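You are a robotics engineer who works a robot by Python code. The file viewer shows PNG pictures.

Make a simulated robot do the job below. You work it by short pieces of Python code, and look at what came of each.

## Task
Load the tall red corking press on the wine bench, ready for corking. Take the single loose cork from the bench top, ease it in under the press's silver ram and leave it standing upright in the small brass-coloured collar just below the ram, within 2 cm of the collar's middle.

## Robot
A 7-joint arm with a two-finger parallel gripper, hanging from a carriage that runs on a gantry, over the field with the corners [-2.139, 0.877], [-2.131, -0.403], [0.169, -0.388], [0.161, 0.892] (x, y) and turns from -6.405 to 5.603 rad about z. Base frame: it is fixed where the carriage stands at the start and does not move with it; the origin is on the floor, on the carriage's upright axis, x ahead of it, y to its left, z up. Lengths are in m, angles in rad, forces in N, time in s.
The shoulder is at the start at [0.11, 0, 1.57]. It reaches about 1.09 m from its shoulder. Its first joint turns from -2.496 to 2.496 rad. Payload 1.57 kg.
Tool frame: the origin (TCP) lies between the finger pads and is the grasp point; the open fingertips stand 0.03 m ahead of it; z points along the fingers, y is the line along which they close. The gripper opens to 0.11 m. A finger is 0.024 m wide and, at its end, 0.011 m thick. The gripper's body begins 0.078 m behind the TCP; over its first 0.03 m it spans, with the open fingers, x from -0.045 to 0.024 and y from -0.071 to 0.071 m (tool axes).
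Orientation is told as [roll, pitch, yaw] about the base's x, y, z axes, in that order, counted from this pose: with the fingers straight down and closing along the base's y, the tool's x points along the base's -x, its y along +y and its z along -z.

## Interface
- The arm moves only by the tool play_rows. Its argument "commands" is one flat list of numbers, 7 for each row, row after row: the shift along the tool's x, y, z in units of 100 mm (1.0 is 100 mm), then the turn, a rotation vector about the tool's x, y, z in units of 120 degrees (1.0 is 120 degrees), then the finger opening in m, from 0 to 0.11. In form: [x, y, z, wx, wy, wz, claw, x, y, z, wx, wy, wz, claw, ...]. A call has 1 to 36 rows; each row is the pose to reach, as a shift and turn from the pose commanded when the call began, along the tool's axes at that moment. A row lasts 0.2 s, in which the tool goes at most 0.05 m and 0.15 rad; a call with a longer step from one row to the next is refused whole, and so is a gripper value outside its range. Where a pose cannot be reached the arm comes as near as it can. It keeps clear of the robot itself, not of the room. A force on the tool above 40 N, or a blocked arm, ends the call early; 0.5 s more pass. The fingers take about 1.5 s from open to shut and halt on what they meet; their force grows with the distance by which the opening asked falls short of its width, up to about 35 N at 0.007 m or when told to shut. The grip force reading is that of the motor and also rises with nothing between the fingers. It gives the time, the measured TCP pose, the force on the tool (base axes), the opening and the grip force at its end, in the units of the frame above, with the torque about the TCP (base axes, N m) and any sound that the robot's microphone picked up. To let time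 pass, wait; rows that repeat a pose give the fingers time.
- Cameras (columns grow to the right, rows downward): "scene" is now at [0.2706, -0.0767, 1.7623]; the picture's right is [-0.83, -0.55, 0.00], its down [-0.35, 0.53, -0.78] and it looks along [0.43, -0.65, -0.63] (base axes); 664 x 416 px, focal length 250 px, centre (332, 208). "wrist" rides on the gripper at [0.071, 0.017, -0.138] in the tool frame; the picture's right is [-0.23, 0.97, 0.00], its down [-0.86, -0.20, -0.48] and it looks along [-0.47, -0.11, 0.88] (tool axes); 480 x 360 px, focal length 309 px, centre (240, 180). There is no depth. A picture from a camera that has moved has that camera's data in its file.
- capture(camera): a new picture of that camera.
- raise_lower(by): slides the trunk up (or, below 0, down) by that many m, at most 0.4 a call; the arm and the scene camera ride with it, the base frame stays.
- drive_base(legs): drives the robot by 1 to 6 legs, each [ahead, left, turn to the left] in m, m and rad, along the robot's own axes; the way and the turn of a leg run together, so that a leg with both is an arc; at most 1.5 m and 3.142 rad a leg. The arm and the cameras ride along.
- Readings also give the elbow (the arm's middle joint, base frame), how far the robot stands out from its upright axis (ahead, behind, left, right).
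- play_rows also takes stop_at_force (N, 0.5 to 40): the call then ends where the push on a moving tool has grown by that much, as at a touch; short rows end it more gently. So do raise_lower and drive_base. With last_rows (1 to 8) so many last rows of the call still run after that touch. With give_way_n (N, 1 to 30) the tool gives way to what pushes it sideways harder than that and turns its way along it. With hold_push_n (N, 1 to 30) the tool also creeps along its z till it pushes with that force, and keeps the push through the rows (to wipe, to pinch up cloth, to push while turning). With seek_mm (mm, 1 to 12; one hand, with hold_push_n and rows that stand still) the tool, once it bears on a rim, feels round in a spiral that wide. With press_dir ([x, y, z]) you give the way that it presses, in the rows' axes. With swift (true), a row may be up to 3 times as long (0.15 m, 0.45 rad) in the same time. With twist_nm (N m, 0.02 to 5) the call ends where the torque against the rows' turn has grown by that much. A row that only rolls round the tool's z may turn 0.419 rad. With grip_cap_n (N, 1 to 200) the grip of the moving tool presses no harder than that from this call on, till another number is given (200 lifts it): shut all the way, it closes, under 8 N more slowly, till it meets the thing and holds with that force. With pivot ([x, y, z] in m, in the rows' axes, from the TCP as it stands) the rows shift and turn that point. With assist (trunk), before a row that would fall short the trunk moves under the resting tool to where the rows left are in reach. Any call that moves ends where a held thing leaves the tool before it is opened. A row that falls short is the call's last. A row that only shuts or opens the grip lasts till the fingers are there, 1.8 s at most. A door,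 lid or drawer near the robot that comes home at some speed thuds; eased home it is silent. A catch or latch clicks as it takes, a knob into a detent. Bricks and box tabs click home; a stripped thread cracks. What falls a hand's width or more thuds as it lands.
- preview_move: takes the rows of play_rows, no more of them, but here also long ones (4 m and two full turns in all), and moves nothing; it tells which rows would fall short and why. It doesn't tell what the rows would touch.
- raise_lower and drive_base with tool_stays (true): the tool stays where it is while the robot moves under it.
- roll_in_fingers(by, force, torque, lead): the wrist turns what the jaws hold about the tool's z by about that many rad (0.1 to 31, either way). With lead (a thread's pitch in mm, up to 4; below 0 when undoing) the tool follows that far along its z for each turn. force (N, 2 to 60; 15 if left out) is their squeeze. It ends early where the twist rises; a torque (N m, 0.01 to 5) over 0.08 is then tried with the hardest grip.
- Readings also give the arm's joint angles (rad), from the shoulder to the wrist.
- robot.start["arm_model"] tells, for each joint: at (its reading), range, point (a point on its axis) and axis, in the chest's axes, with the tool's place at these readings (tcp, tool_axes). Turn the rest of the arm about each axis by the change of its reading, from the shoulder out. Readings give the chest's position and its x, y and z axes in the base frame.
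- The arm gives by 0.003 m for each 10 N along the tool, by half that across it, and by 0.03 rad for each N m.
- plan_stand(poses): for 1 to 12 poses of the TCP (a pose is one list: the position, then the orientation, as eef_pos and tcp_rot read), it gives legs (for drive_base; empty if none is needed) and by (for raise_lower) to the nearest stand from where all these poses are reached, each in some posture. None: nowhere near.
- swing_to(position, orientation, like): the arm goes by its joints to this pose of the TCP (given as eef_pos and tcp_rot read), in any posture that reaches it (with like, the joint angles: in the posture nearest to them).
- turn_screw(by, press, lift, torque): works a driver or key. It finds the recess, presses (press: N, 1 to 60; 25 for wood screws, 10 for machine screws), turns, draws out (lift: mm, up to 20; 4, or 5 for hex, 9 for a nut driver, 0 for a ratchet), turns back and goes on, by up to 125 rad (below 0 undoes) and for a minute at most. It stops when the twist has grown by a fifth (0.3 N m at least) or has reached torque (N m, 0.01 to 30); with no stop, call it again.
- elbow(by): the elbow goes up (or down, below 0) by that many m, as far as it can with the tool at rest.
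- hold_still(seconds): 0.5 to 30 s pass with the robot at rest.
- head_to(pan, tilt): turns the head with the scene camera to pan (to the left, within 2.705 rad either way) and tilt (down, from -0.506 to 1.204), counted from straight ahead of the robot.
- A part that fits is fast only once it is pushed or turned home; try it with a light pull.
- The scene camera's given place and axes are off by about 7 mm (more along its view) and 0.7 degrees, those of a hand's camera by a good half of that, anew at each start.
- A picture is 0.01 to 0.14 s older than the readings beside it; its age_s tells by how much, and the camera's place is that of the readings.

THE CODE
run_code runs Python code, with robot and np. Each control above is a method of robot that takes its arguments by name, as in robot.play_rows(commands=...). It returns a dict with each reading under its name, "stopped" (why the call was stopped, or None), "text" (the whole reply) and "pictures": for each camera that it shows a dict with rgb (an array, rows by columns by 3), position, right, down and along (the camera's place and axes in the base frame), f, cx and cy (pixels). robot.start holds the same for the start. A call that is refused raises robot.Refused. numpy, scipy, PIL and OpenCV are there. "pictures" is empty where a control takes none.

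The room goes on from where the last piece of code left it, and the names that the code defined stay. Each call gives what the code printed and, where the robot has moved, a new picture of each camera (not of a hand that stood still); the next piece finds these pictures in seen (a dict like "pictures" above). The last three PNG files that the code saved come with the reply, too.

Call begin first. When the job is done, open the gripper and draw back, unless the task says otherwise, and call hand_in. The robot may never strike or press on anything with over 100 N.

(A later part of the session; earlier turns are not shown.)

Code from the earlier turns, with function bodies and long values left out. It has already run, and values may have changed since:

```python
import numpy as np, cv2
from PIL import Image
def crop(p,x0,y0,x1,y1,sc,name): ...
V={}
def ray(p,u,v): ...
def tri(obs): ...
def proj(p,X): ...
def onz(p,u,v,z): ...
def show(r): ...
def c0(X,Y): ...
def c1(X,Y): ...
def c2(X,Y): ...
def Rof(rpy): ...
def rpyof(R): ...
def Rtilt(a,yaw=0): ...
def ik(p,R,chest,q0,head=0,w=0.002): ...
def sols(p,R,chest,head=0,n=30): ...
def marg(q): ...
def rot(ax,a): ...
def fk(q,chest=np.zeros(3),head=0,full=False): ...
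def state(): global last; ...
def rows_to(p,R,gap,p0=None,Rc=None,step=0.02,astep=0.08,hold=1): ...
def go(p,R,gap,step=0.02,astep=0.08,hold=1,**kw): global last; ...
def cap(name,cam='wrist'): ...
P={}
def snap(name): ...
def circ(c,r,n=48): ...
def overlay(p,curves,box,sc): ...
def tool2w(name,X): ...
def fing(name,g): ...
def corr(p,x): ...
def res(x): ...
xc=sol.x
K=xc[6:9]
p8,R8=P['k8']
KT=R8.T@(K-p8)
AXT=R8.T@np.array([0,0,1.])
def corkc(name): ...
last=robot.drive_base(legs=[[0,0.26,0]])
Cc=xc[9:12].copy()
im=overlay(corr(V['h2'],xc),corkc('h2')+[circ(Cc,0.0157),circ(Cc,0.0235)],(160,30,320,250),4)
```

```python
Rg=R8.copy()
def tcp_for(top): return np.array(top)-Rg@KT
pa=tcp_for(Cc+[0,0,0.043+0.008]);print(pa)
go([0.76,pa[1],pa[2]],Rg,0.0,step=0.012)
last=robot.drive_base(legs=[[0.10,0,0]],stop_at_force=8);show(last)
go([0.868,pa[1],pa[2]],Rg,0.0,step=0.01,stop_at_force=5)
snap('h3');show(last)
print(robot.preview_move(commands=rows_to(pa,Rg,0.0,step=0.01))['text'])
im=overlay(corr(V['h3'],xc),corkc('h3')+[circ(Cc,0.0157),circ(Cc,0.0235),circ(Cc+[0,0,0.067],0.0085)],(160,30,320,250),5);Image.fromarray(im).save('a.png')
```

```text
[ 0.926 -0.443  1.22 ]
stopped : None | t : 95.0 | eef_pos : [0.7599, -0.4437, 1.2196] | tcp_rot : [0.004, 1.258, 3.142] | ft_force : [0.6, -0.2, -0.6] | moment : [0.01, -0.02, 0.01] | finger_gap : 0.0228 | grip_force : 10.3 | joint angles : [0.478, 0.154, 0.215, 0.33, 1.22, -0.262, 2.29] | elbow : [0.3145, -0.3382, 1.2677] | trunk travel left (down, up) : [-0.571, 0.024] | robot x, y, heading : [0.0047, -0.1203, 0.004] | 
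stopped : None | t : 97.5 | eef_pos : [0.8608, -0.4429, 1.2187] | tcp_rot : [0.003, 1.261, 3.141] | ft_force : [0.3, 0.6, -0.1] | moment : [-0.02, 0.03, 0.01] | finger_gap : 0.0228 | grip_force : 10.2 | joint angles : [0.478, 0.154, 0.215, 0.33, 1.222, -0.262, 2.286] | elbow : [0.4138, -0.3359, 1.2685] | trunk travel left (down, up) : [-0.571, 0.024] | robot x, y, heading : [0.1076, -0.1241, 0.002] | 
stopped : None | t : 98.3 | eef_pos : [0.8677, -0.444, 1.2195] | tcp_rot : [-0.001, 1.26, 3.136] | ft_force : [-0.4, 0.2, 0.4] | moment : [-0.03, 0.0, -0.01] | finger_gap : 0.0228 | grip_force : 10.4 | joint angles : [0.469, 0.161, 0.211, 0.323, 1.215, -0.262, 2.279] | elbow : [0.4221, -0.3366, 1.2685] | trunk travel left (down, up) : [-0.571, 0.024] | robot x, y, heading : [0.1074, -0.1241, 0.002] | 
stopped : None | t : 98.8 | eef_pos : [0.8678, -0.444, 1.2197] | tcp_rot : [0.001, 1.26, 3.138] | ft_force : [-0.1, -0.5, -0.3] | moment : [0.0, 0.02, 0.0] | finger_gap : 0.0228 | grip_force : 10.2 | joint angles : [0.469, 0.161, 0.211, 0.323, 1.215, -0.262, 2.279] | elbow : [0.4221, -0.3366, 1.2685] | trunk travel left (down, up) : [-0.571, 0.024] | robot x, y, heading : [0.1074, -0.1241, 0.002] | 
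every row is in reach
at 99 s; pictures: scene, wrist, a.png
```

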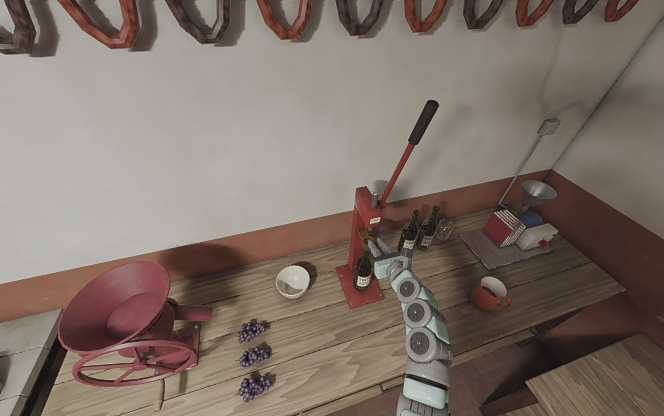

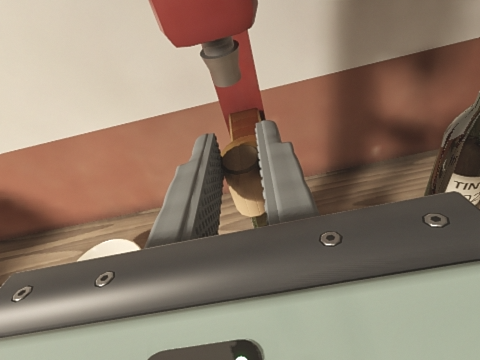

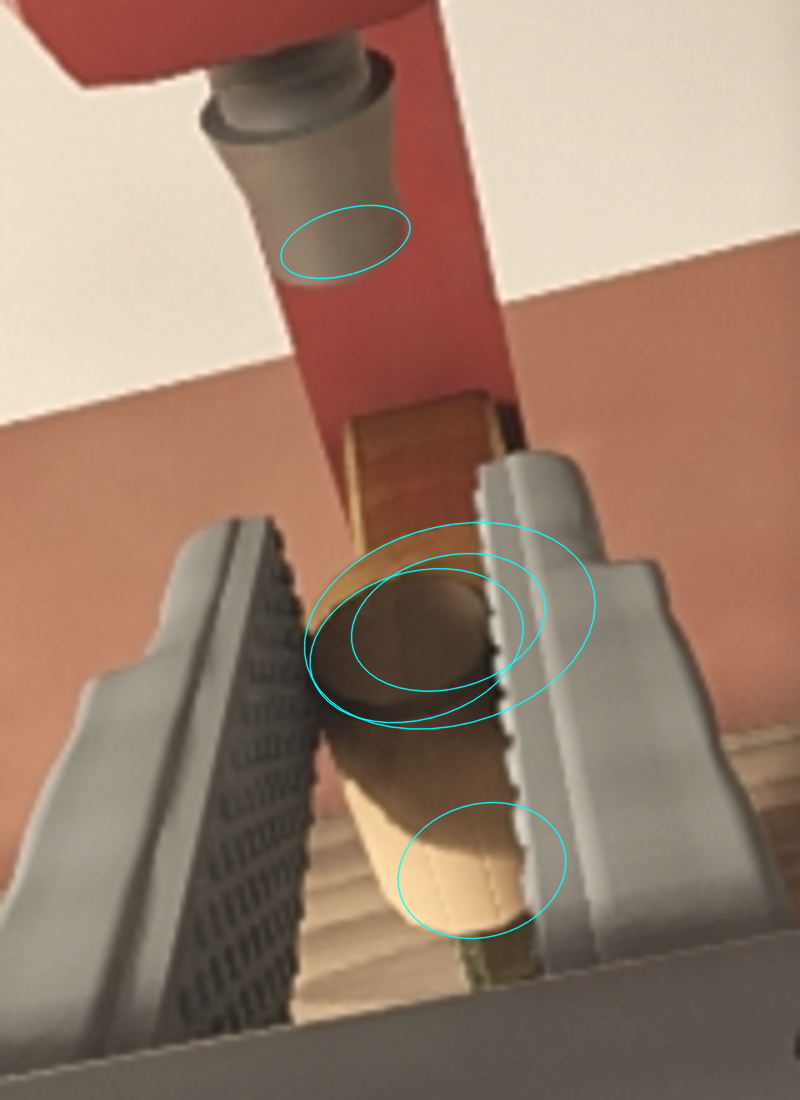

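```python
def view(n,box=(160,60,320,250),sc=5):
    return overlay(corr(V[n],xc),corkc(n)+[circ(Cc,0.0157),circ(Cc,0.0235),circ(Cc+[0,0,0.067],0.0085)],box,sc)
go([0.897,pa[1],pa[2]],Rg,0.0,step=0.005,stop_at_force=3);snap('h4')
ims=[view('h4')]
if not last['stopped']:
    go(pa,Rg,0.0,step=0.004,stop_at_force=3);snap('h5');ims.append(view('h5'))
print(last['mean force'],(P['h5'][0]+P['h5'][1]@KT-Cc)*1000)
Image.fromarray(np.hstack(ims)).save('a.png')
crop(V['h5'],160,60,320,250,5,'b.png')
```

```text
stopped : None | t : 100.4 | eef_pos : [0.8967, -0.4441, 1.2211] | tcp_rot : [0.023, 1.259, -3.12] | ft_force : [-0.4, -0.5, -0.4] | moment : [0.0, 0.0, 0.01] | finger_gap : 0.0228 | grip_force : 10.2 | joint angles : [0.443, 0.188, 0.19, 0.29, 1.194, -0.255, 2.222] | elbow : [0.4526, -0.3375, 1.2771] | trunk travel left (down, up) : [-0.571, 0.024] | robot x, y, heading : [0.1074, -0.1241, 0.002] | 
stopped : None | t : 103.1 | eef_pos : [0.9265, -0.4431, 1.2188] | tcp_rot : [0.023, 1.259, -3.121] | ft_force : [-0.3, -0.4, -0.3] | moment : [0.01, -0.02, 0.01] | finger_gap : 0.0228 | grip_force : 10.1 | joint angles : [0.429, 0.22, 0.162, 0.253, 1.183, -0.243, 2.147] | elbow : [0.478, -0.3303, 1.2894] | trunk travel left (down, up) : [-0.571, 0.024] | robot x, y, heading : [0.1074, -0.1241, 0.002] | 
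[-0.12, -0.38, -0.14] [ 0.803  0.107 49.605]
at 104 s; pictures: scene, wrist, a.png, b.png
```

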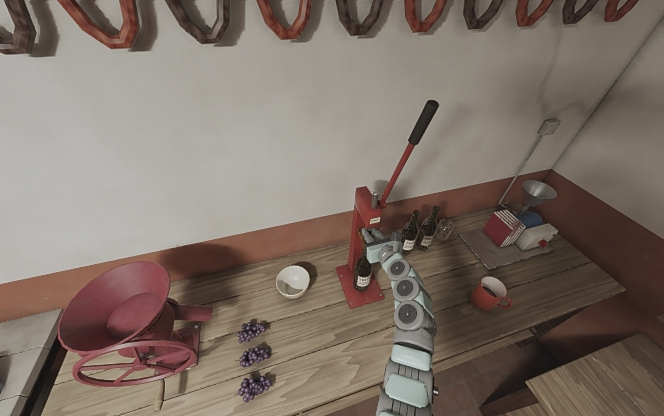

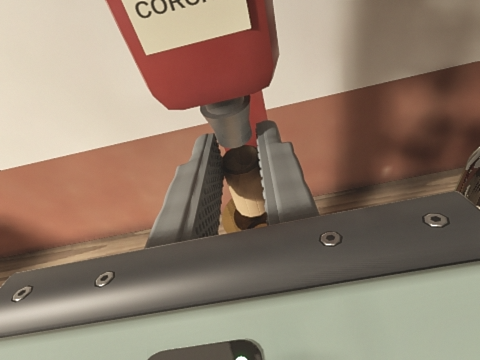

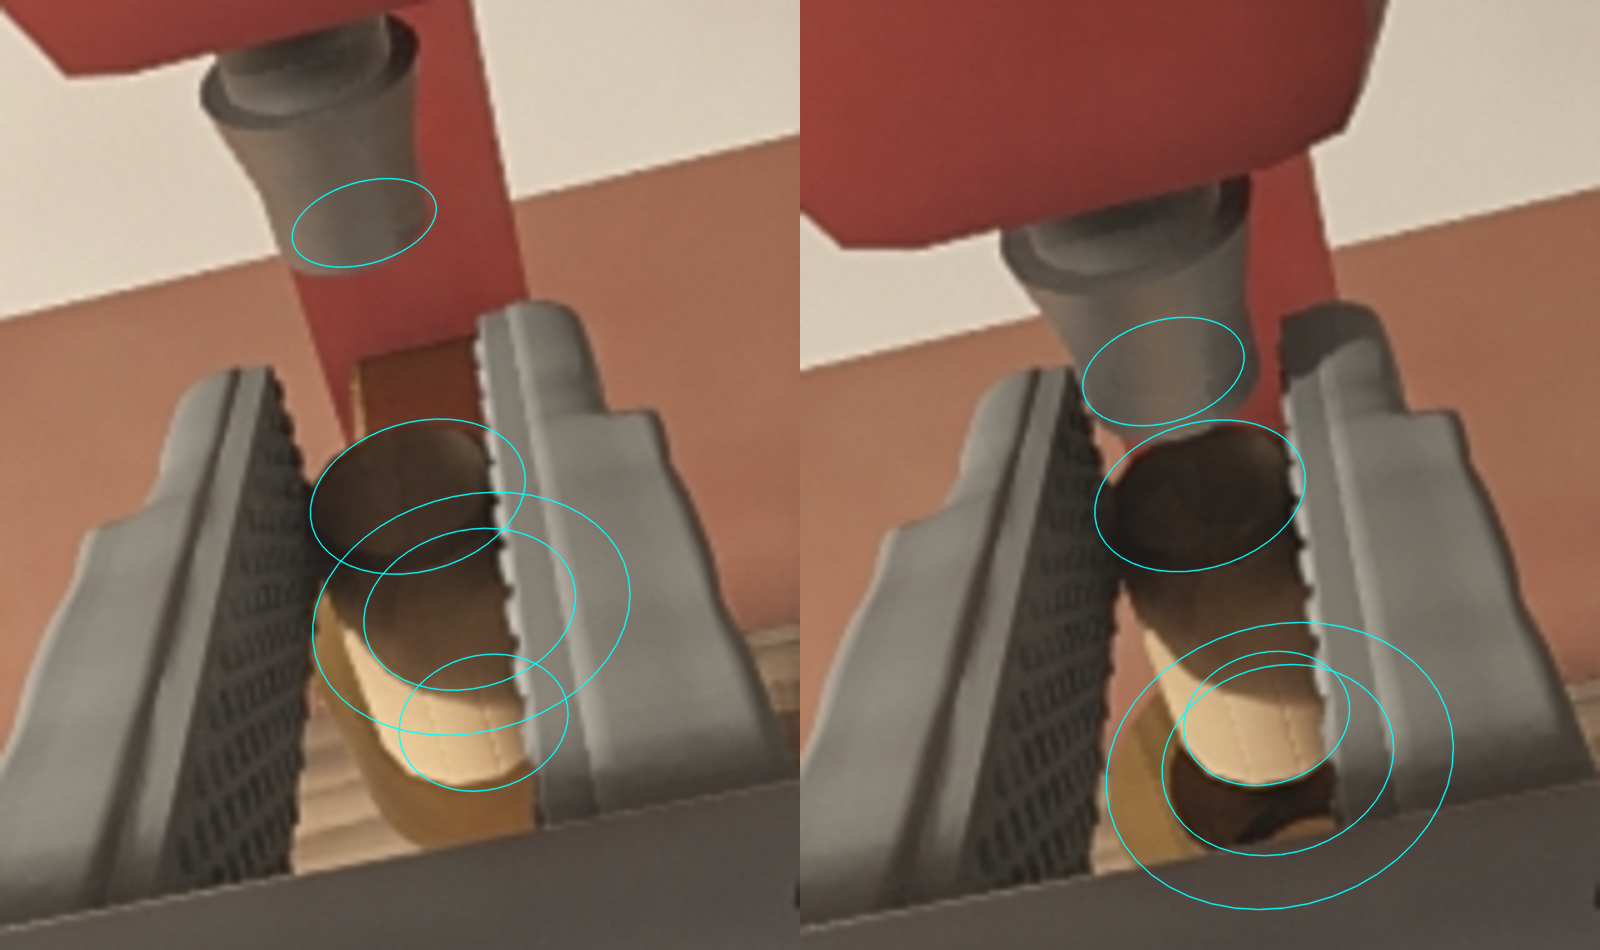

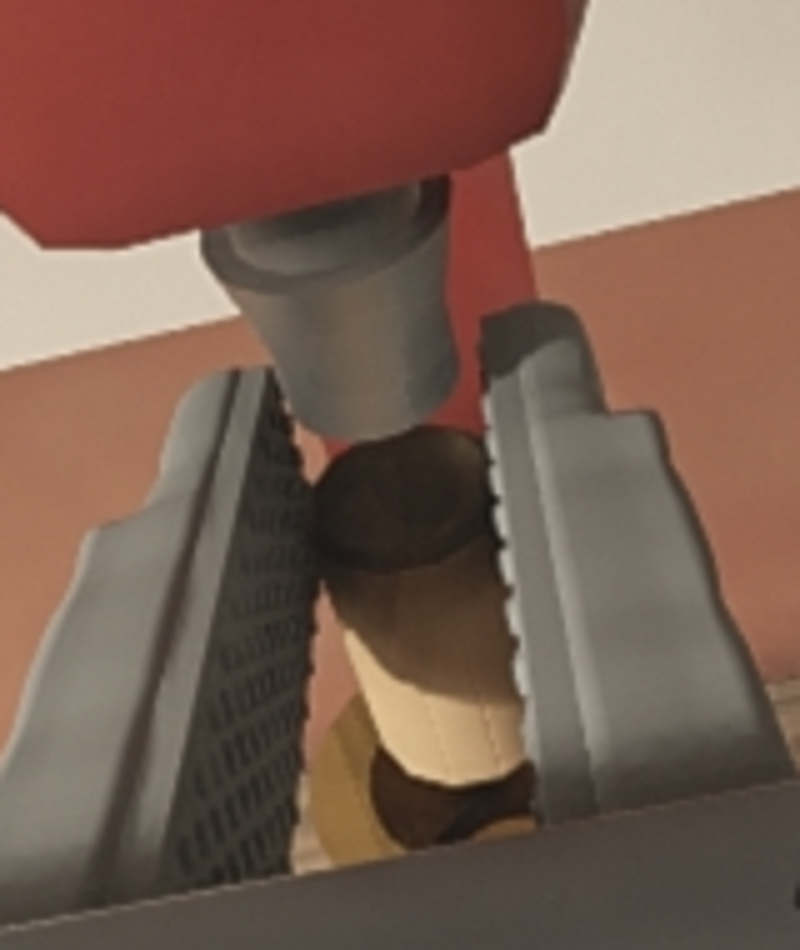

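```python
o,d=ray(corr(V['h5'],xc),160+480/5,60+812/5)
ts=np.linspace(0.15,0.3,1500);X=o+ts[:,None]*d;rr=np.linalg.norm(X[:,:2]-Cc[:2],axis=1)
i=np.where(rr<0.0157)[0][-1];print('floor depth ~',Cc[2]-X[i,2])
go(pa-[0,0,0.018],Rg,0.0,step=0.002,stop_at_force=2.5);st=last['stopped'];snap('h6')
print(st,last['mean force'],(P['h6'][0]+P['h6'][1]@KT-Cc)*1000)
Image.fromarray(np.hstack([view('h6'),overlay(V['h6'],[],(160,60,320,250),5)])).save('a.png')
```

```text
floor depth ~ 0.03434101867754147
stopped : stopped in row 6: the force on the tool changed by as much as was asked; the commanded pose now lies on the row's line, as far along as the tool got | t : 105.2 | eef_pos : [0.9264, -0.4444, 1.2154] | tcp_rot : [-0.003, 1.261, 3.136] | ft_force : [0.0, 1.0, -1.1] | moment : [-0.01, 0.01, 0.02] | finger_gap : 0.0228 | grip_force : 10.8 | joint angles : [0.443, 0.222, 0.152, 0.248, 1.197, -0.243, 2.117] | elbow : [0.4822, -0.3316, 1.2896] | trunk travel left (down, up) : [-0.571, 0.024] | robot x, y, heading : [0.1074, -0.1241, 0.002] | 
t: 105.2
eef_pos: [0.9264, -0.4444, 1.2154]
tcp_rot: [-0.003, 1.261, 3.136]
ft_force: [0.0, 1.0, -1.1]
moment: [-0.01, 0.01, 0.02]
finger_gap: 0.0228
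grip_force: 10.8
joint angles: [0.443, 0.222, 0.152, 0.248, 1.197, -0.243, 2.117]
elbow: [0.4822, -0.3316, 1.2896]
joints allow a turn about the tool's z of: [0.873, -5.061]
trunk travel left (down, up): [-0.571, 0.024]
robot x, y, heading: [0.1074, -0.1241, 0.002]
stands out: [0.852, 0.14, 0.101, 0.388]
chest position: [0.106, -0.1202, 1.6328]
chest axes: [[1.0, 0.0016, 0.0], [-0.0016, 1.0, 0.0], [0.0, 0.0, 1.0]]
head pan, tilt: [-0.298, 0.75]
stopped in row 6: the force on the tool changed by as much as was asked; the commanded pose now lies on the row's line, as far along as the tool got
stopped in row 6: the force on the tool changed by as much as was asked; the commanded pose now lies on the row's line, as far along as the tool got [0.11, 0.12, 0.15] [-0.686  0.131 45.933]
at 106 s; pictures: scene, wrist, a.png
```

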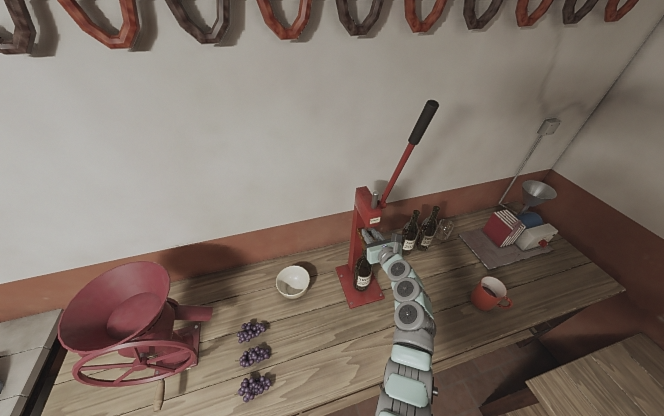

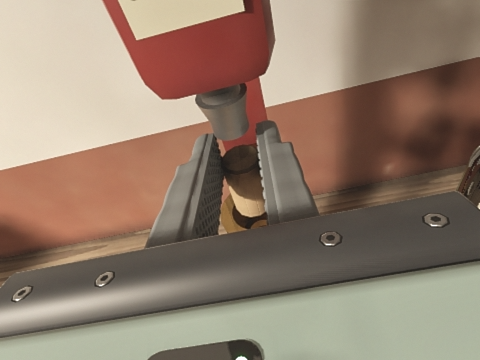

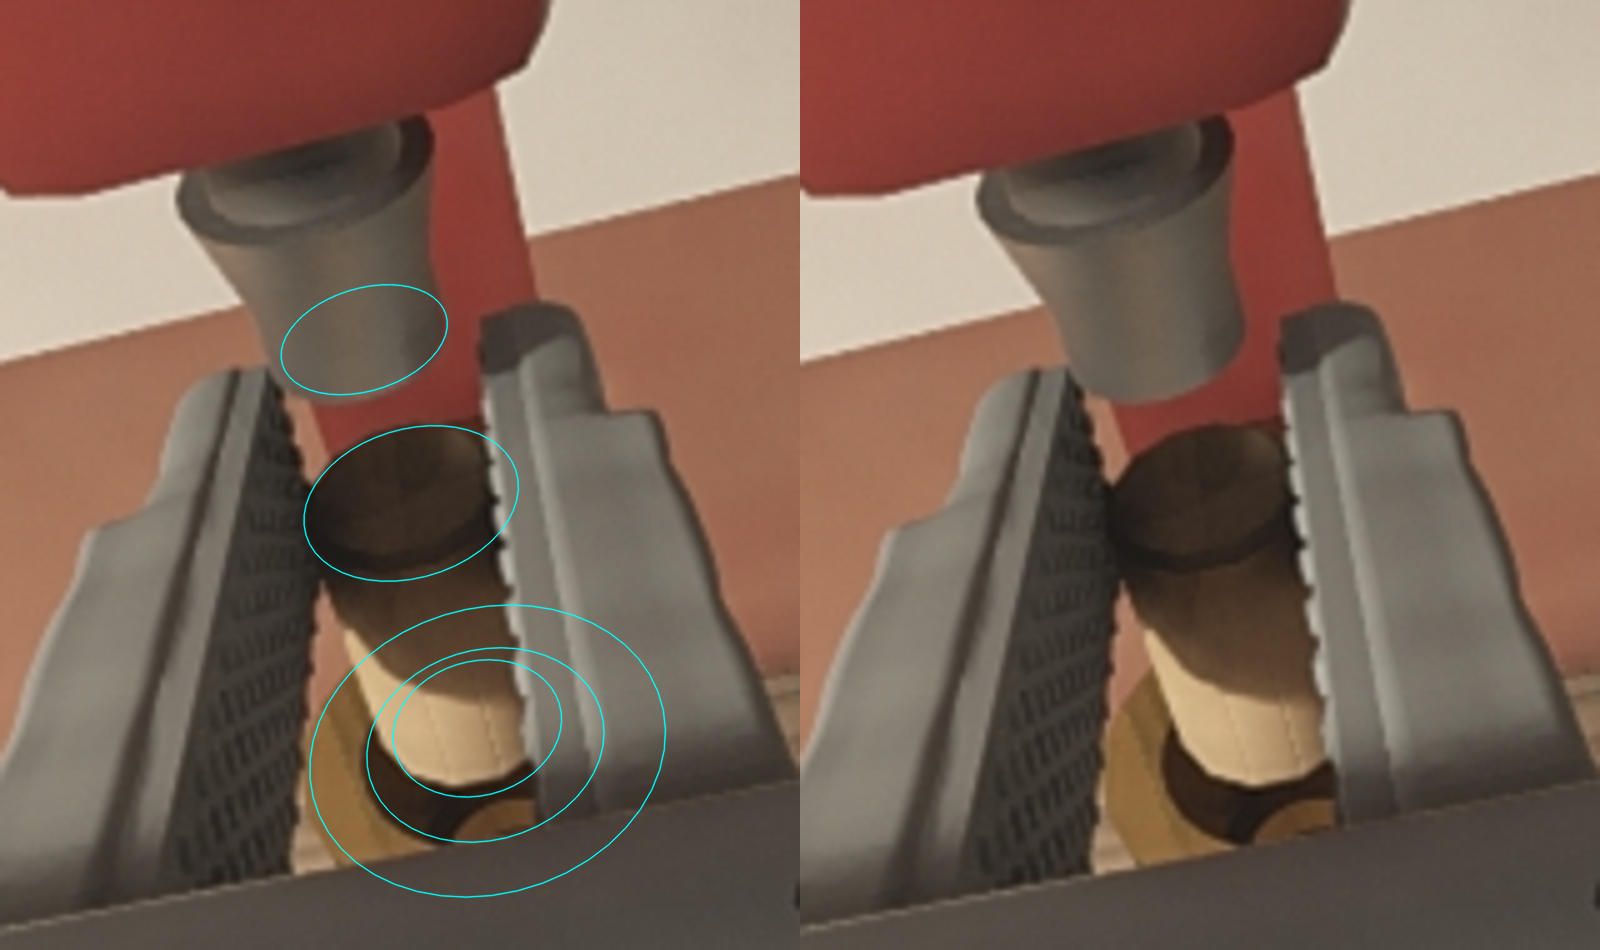

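```python
def shift(dw,gap=0.0,n=2,hold=3,**kw):
    global last
    d=Rof(last['tcp_rot']).T@np.array(dw,float);rows=[]
    for i in list(range(1,n+1))+[n]*hold: rows+=list(d*10*i/n)+[0,0,0,gap]
    last=robot.play_rows(commands=[float(x) for x in rows],**kw);st=last['stopped']
    state()
    print('top rel',(np.array(last['eef_pos'])+Rof(last['tcp_rot'])@KT-Cc)*1000,'F',last['mean force'],'M',last['moment'],'gap',last['finger_gap'],st)
    return st
shift([-0.0015,0,0])
for i in range(5):
    st=shift([0,0,-0.002],stop_at_force=4)
    if st or np.linalg.norm(last['mean force'])>1.3: break
snap('h7')
Image.fromarray(np.hstack([view('h7'),overlay(V['h7'],[],(160,60,320,250),5)])).save('a.png')
```

```text
top rel [-1.186  0.031 45.733] F [-0.25, 0.13, 0.12] M [-0.05, 0.0, -0.01] gap 0.0228 None
top rel [-0.986  0.331 43.533] F [-0.03, 0.22, 0.33] M [-0.01, 0.01, 0.01] gap 0.0228 None
top rel [-2.386  0.431 41.433] F [-0.23, -0.53, -0.13] M [0.0, -0.02, -0.01] gap 0.0228 None
top rel [-0.686  0.531 39.533] F [-0.25, -0.41, 0.16] M [-0.02, -0.02, 0.03] gap 0.0228 None
top rel [-1.586  0.331 37.233] F [-0.22, -0.08, 0.05] M [-0.01, 0.01, 0.0] gap 0.0228 None
top rel [-0.286  0.931 35.233] F [0.1, -0.35, -0.14] M [0.02, 0.03, 0.03] gap 0.0228 None
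at 116 s; pictures: scene, wrist, a.png
```

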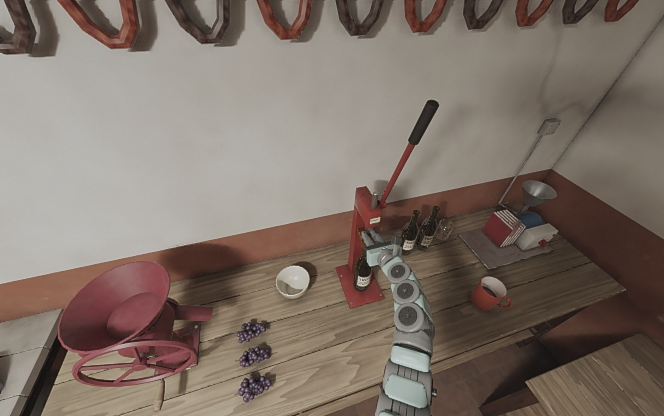

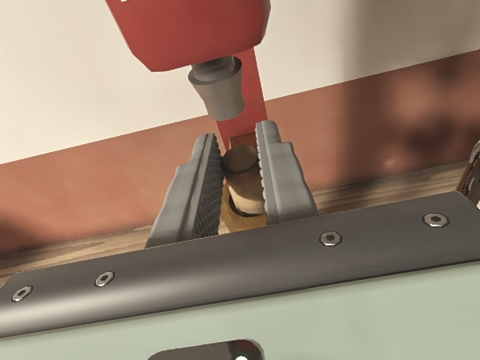

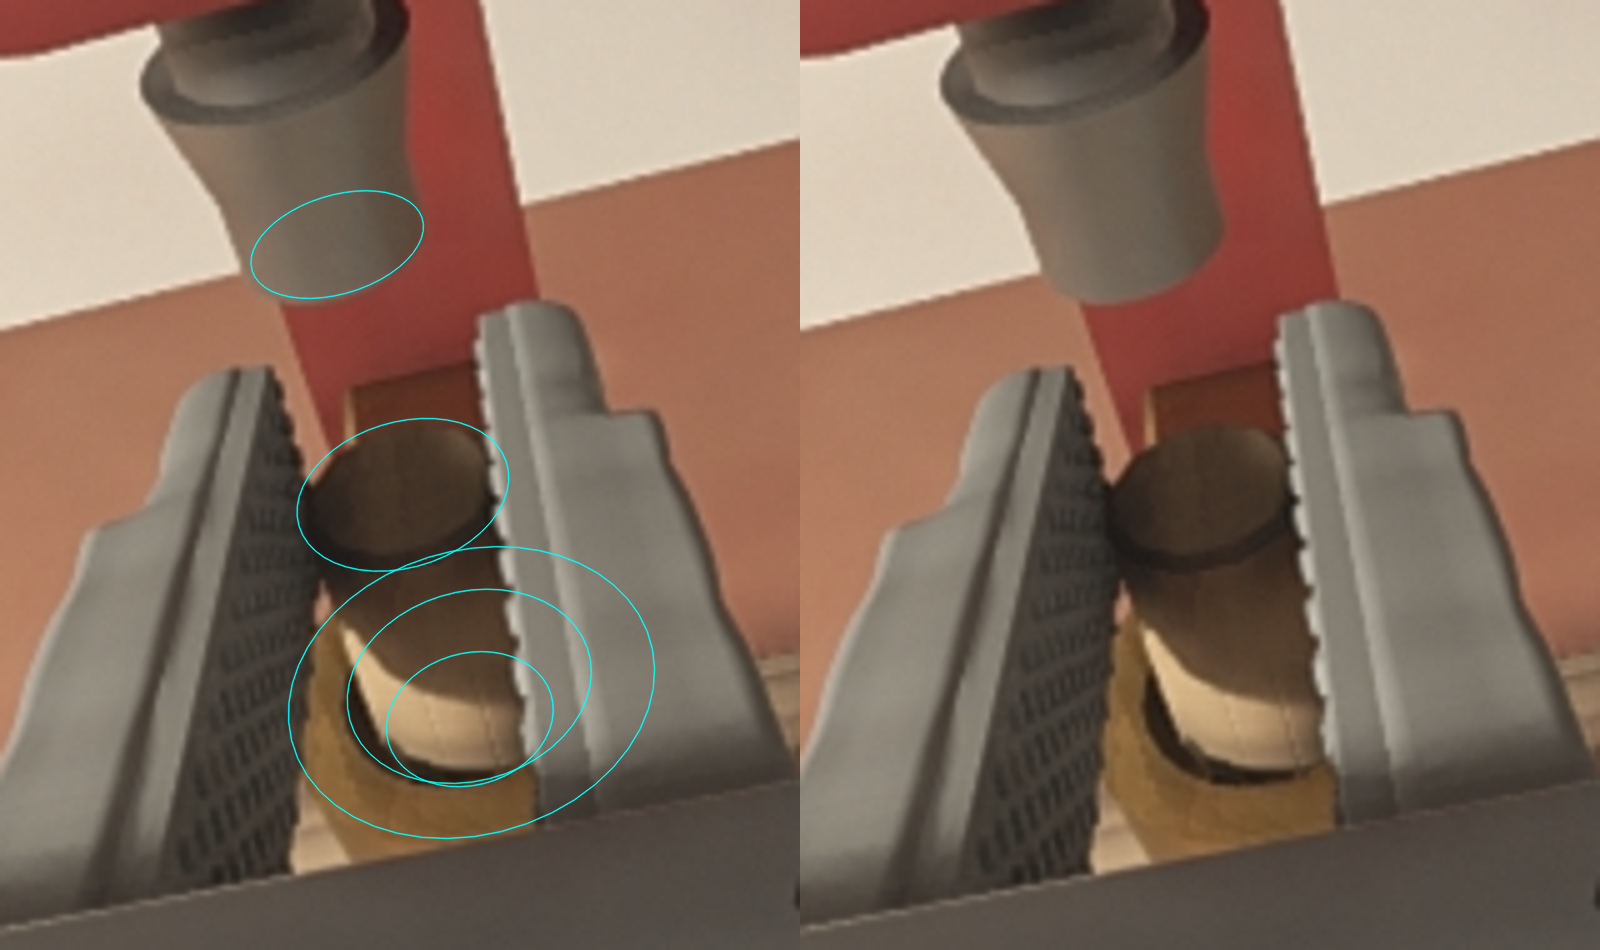

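```python
for dz in [0.004,0.004,0.003,0.003,0.002,0.002,0.0015]:
    st=shift([0,0,-dz],stop_at_force=4)
    if st or np.linalg.norm(last['mean force'])>1.3: break
snap('h8')
Image.fromarray(np.hstack([view('h8'),overlay(V['h8'],[],(160,60,320,250),5)])).save('a.png')
```

```text
top rel [-1.286 -0.069 31.833] F [-0.53, -0.36, -0.34] M [-0.01, 0.03, 0.02] gap 0.0228 None
top rel [-1.281 -0.356 27.747] F [-0.3, -0.26, -0.01] M [0.0, 0.03, -0.03] gap 0.0228 None
top rel [-1.297  0.944 23.404] F [-1.66, -0.27, -0.04] M [-0.03, 0.04, 0.03] gap 0.0228 None
at 122 s; pictures: scene, wrist, a.png
```

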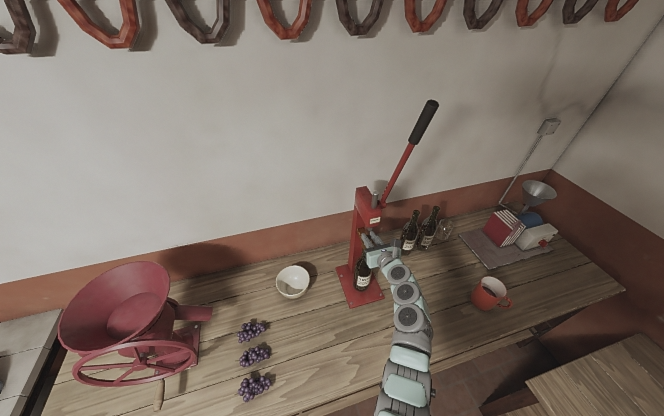

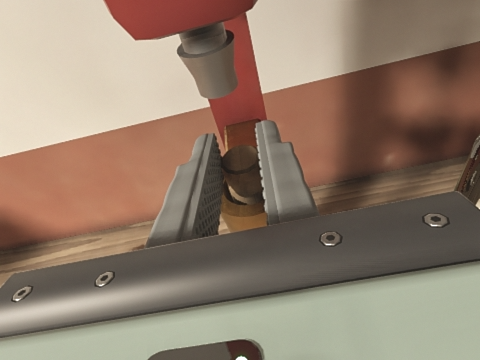

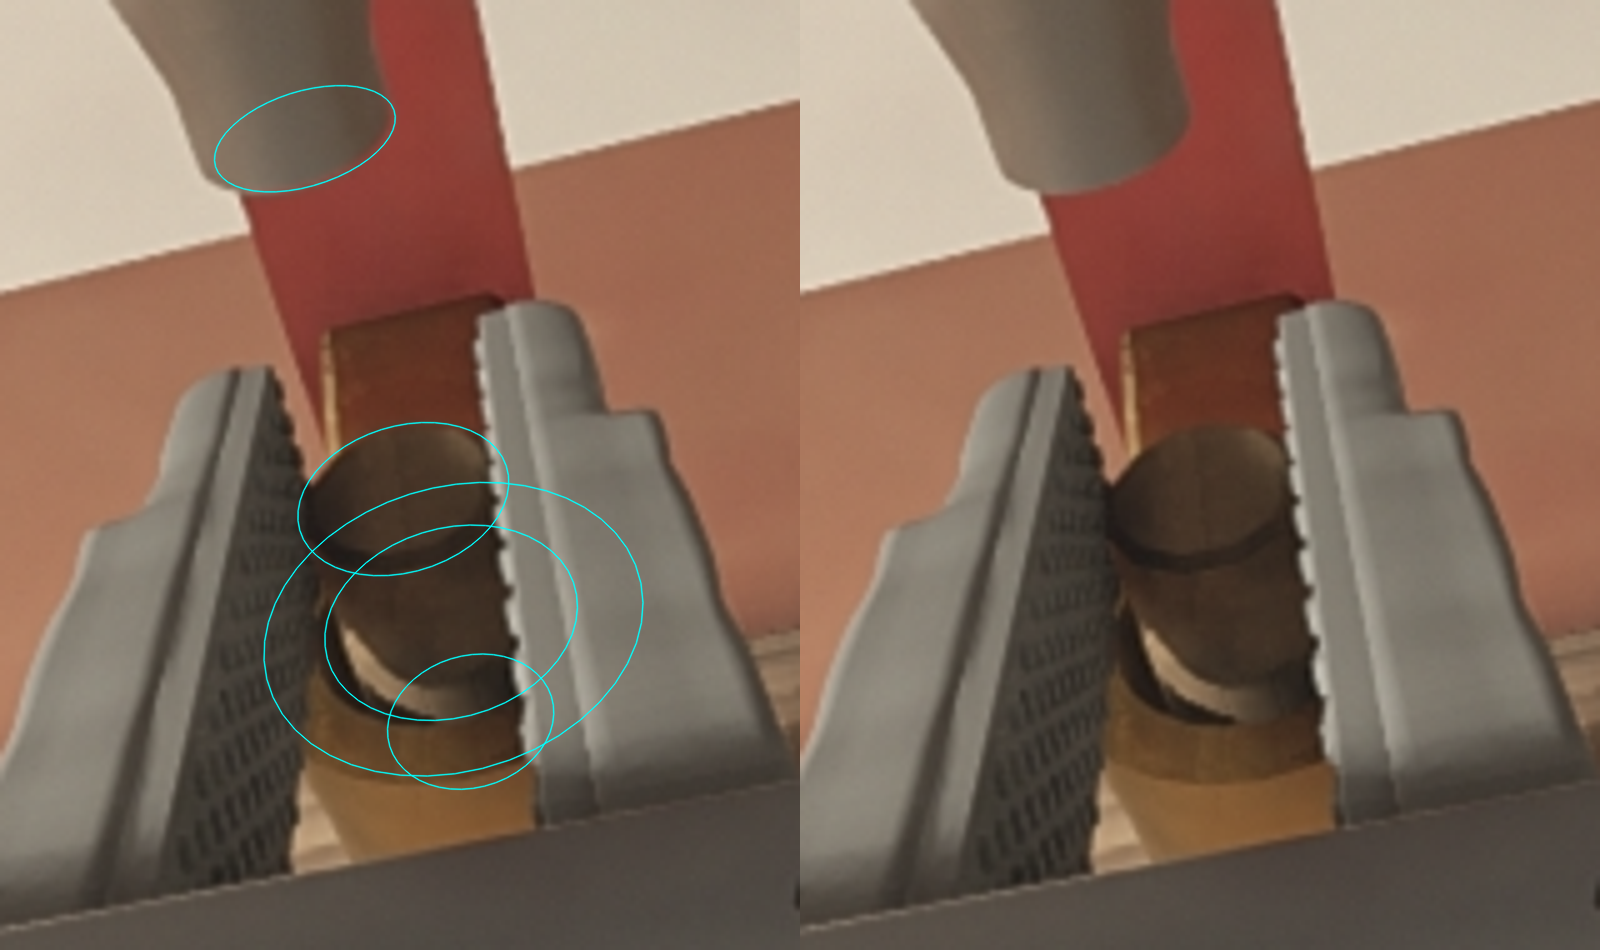

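```python
shift([-0.0015,-0.0003,0])
for dz in [0.002,0.002,0.0015,0.0015,0.0015]:
    st=shift([0,0,-dz],stop_at_force=4)
    if st or np.linalg.norm(last['mean force'])>1.3: break
snap('h9')
Image.fromarray(np.hstack([view('h9'),overlay(V['h9'],[],(160,60,320,250),5)])).save('a.png')
```

```text
top rel [-1.586  0.331 25.233] F [0.28, 0.34, -0.15] M [-0.01, 0.01, 0.0] gap 0.0228 None
top rel [-2.386 -0.539 22.233] F [-0.15, 0.27, 0.32] M [0.01, 0.01, 0.03] gap 0.0228 None
top rel [-1.986  1.661 19.033] F [-0.18, 0.38, 0.46] M [0.0, -0.03, 0.0] gap 0.0228 None
top rel [-3.186  0.833 20.533] F [0.2, 0.21, 0.67] M [0.01, -0.01, 0.0] gap 0.0228 None
top rel [-2.886  0.761 20.433] F [0.0, 0.32, 0.31] M [0.02, -0.02, 0.0] gap 0.0228 stopped in row 3: the force on the tool changed by as much as was asked; the commanded pose now lies on the row's line, as far along as the tool got
at 131 s; pictures: scene, wrist, a.png
```

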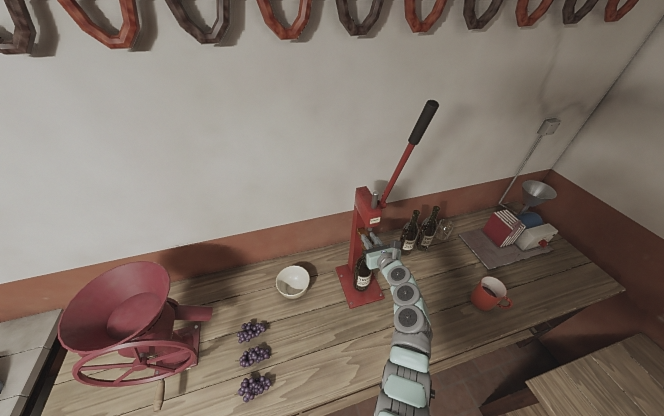

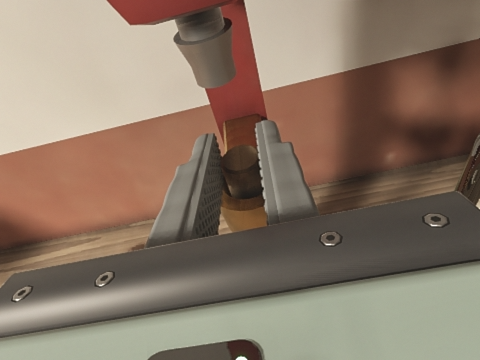

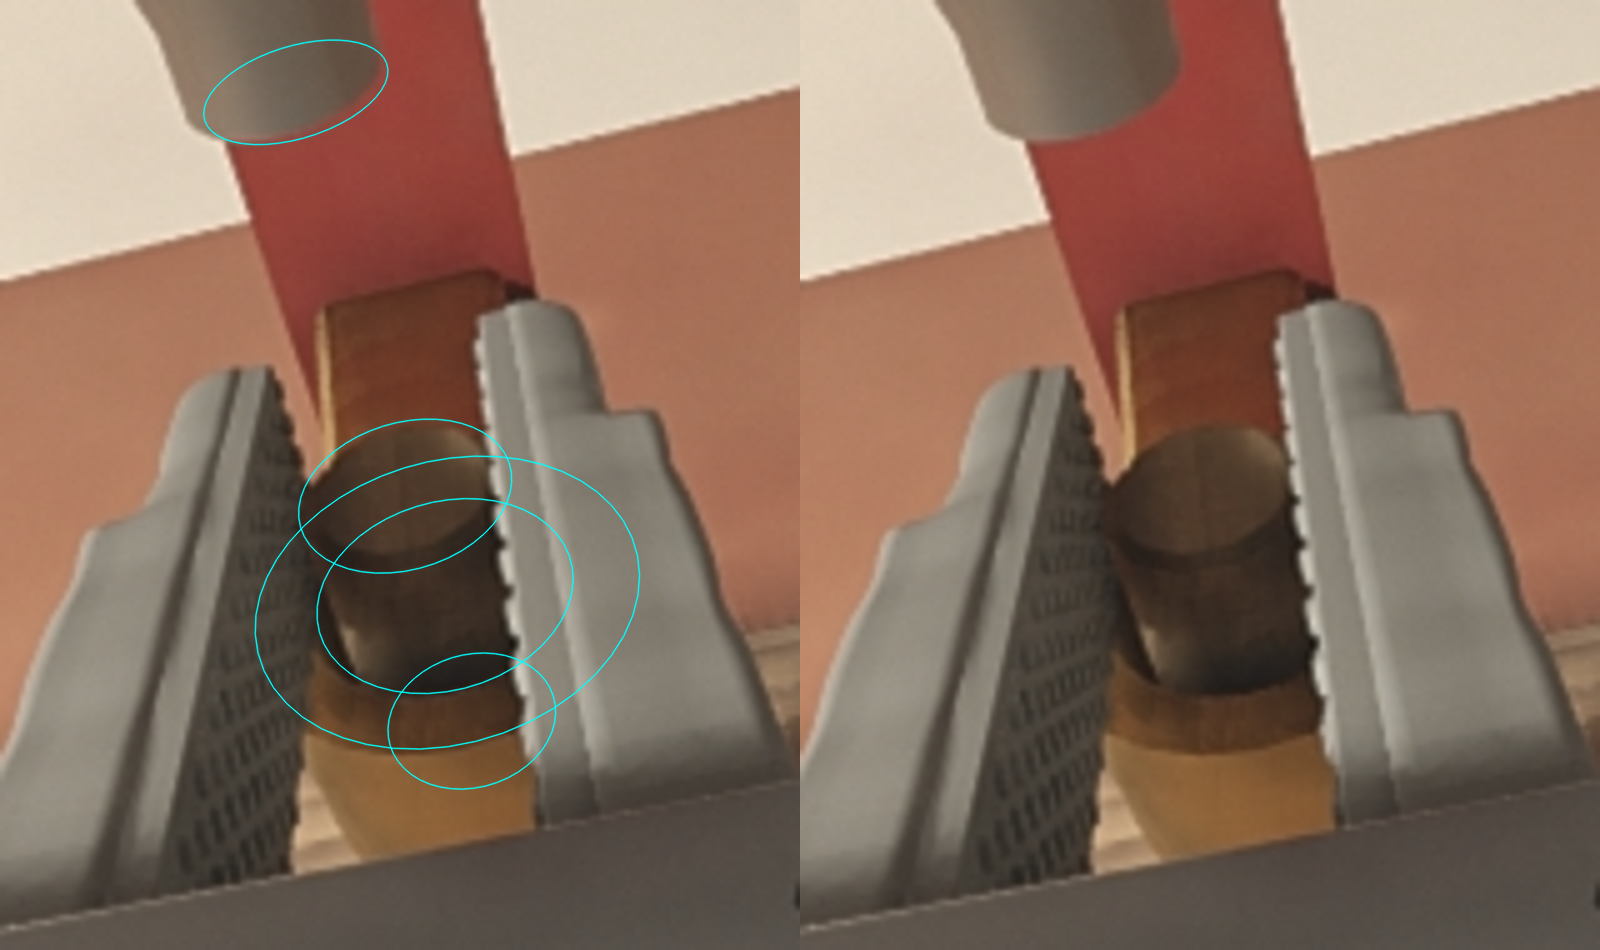

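```python
last=robot.play_rows(commands=[0,0,0,0,0,0,0.028]*3);show(last)
last=robot.play_rows(commands=[0,0,0,0,0,0,0.05]*3);show(last)
snap('r1');print(last['text'])
Image.fromarray(np.hstack([view('r1'),overlay(V['r1'],[],(160,60,320,250),5)])).save('a.png')
```

```text
stopped : None | t : 131.9 | eef_pos : [0.9228, -0.4425, 1.1896] | tcp_rot : [-0.005, 1.261, 3.136] | ft_force : [-0.7, 0.4, 0.2] | moment : [-0.03, 0.05, -0.04] | finger_gap : 0.0285 | grip_force : 0.1 | joint angles : [0.487, 0.222, 0.115, 0.227, 1.234, -0.232, 1.993] | elbow : [0.4801, -0.3279, 1.2785] | trunk travel left (down, up) : [-0.571, 0.024] | robot x, y, heading : [0.1074, -0.1241, 0.002] | 
stopped : None | t : 133.3 | eef_pos : [0.9228, -0.4425, 1.1897] | tcp_rot : [-0.005, 1.261, 3.136] | ft_force : [0.3, 0.0, -0.2] | moment : [-0.02, -0.01, 0.0] | finger_gap : 0.0506 | grip_force : 0.1 | joint angles : [0.487, 0.222, 0.115, 0.227, 1.234, -0.232, 1.993] | elbow : [0.4801, -0.3279, 1.2785] | trunk travel left (down, up) : [-0.571, 0.024] | robot x, y, heading : [0.1074, -0.1241, 0.002] | 
t: 133.9
eef_pos: [0.9228, -0.4425, 1.1896]
tcp_rot: [-0.003, 1.261, 3.136]
ft_force: [0.5, 0.2, -1.0]
mean force: [0.02, 0.07, -0.44]
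moment: [-0.02, 0.01, -0.03]
finger_gap: 0.0506
grip_force: 0.1
joint angles: [0.487, 0.222, 0.115, 0.227, 1.234, -0.232, 1.993]
elbow: [0.4801, -0.3279, 1.2785]
trunk travel left (down, up): [-0.571, 0.024]
robot x, y, heading: [0.1074, -0.1241, 0.002]
stands out: [0.85, 0.14, 0.103, 0.385]
chest position: [0.106, -0.1202, 1.6328]
chest axes: [[1.0, 0.0016, 0.0], [-0.0016, 1.0, 0.0], [0.0, 0.0, 1.0]]
head pan, tilt: [-0.298, 0.75]
at 134 s; pictures: scene, wrist, a.png
```

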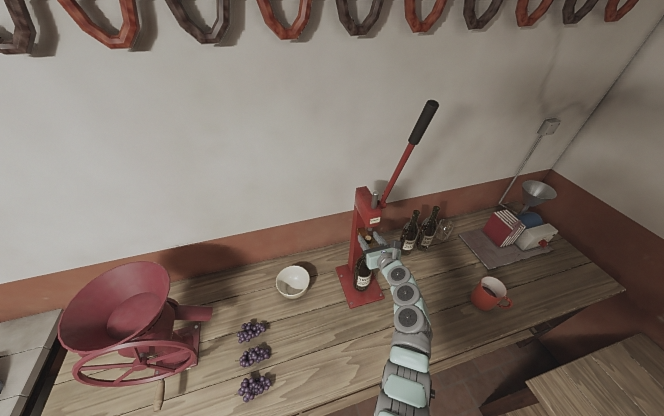

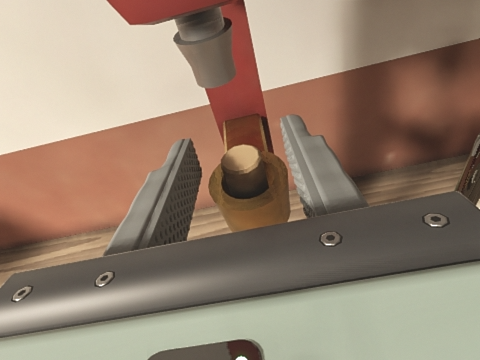

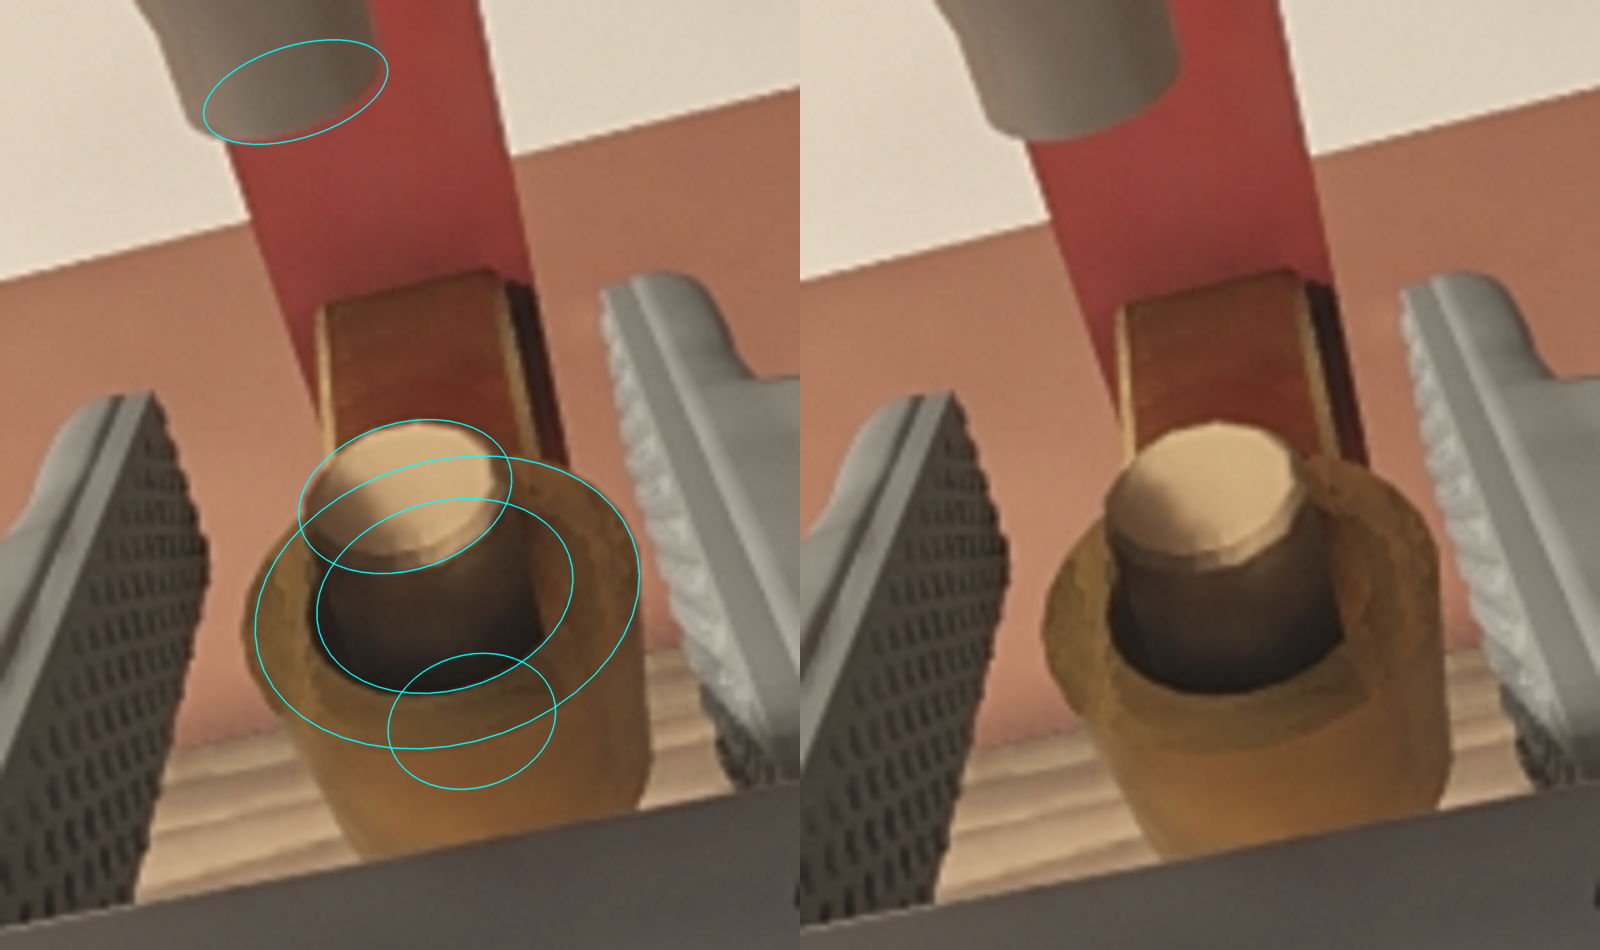

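```python
last=robot.play_rows(commands=[0,0,0,0,0,0,0.075]*2)
pe=np.array(last['eef_pos'])
go(pe+[-0.09,0,0.015],Rg,0.075,step=0.008,stop_at_force=6)
last=robot.play_rows(commands=[0,0,0,0,0,0,0.11]*2)
snap('r2')
go([0.81,-0.41,1.19],Rtilt(6,-12),0.11,stop_at_force=8)
robot.hold_still(seconds=3);snap('r3')
def v2(n,box): return overlay(corr(V[n],xc),[circ(Cc+[0,0,0.019],0.012),circ(Cc,0.0235)],box,6)
Image.fromarray(np.hstack([v2('r2',(170,20,310,190)),v2('r3',(170,20,310,190)),overlay(V['r3'],[],(170,20,310,190),6)])).save('a.png')
```

```text
stopped : None | t : 138.9 | eef_pos : [0.8344, -0.4423, 1.203] | tcp_rot : [-0.003, 1.261, 3.134] | ft_force : [0.3, -0.7, 0.1] | moment : [-0.03, 0.0, -0.01] | finger_gap : 0.0742 | grip_force : 0.2 | joint angles : [0.546, 0.131, 0.194, 0.347, 1.225, -0.269, 2.257] | elbow : [0.3906, -0.3348, 1.2526] | trunk travel left (down, up) : [-0.571, 0.024] | robot x, y, heading : [0.1074, -0.1241, 0.002] | 
stopped : None | t : 143.2 | eef_pos : [0.809, -0.4109, 1.1899] | tcp_rot : [0.028, 1.465, 2.958] | ft_force : [-0.9, -1.0, 0.6] | moment : [0.02, -0.02, -0.01] | finger_gap : 0.1094 | grip_force : 0.0 | joint angles : [0.485, 0.051, 0.129, 0.38, 1.21, -0.117, 2.183] | elbow : [0.3534, -0.2577, 1.2014] | trunk travel left (down, up) : [-0.571, 0.024] | robot x, y, heading : [0.1074, -0.1241, 0.002] |
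at 147 s; pictures: scene, wrist
```

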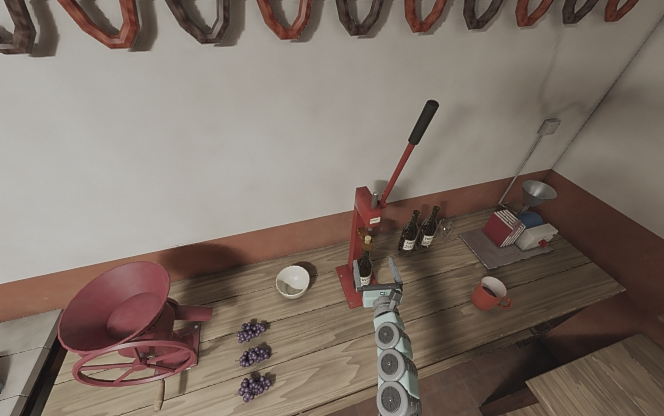

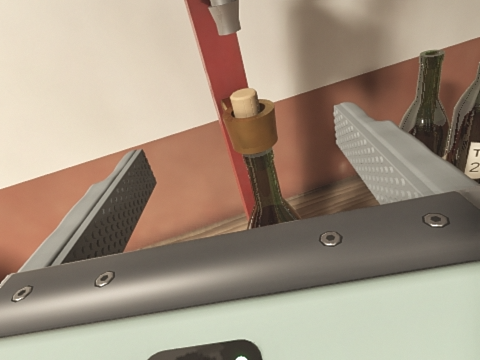

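```python
Image.fromarray(np.hstack([v2('r2',(170,20,310,190)),overlay(V['r3'],[],(170,20,310,190),6)])).save('b.png')
last=robot.drive_base(legs=[[-0.2,0,0]]);show(last)
cap('e','scene')
Image.fromarray(np.vstack([overlay(V['s3'],[],(200,110,520,310),3),overlay(V['e'],[],(210,120,530,320),3)])).save('c.png')
```

```text
stopped : None | t : 148.5 | eef_pos : [0.6093, -0.4109, 1.1903] | tcp_rot : [0.032, 1.467, 2.963] | ft_force : [0.8, -0.9, 0.0] | moment : [-0.01, -0.03, -0.01] | finger_gap : 0.1094 | grip_force : 0.1 | joint angles : [0.485, 0.051, 0.129, 0.38, 1.21, -0.117, 2.183] | elbow : [0.1543, -0.2596, 1.2033] | trunk travel left (down, up) : [-0.571, 0.024] | robot x, y, heading : [-0.0925, -0.119, 0.007] |
at 148 s; pictures: scene, wrist, b.png, c.png
```

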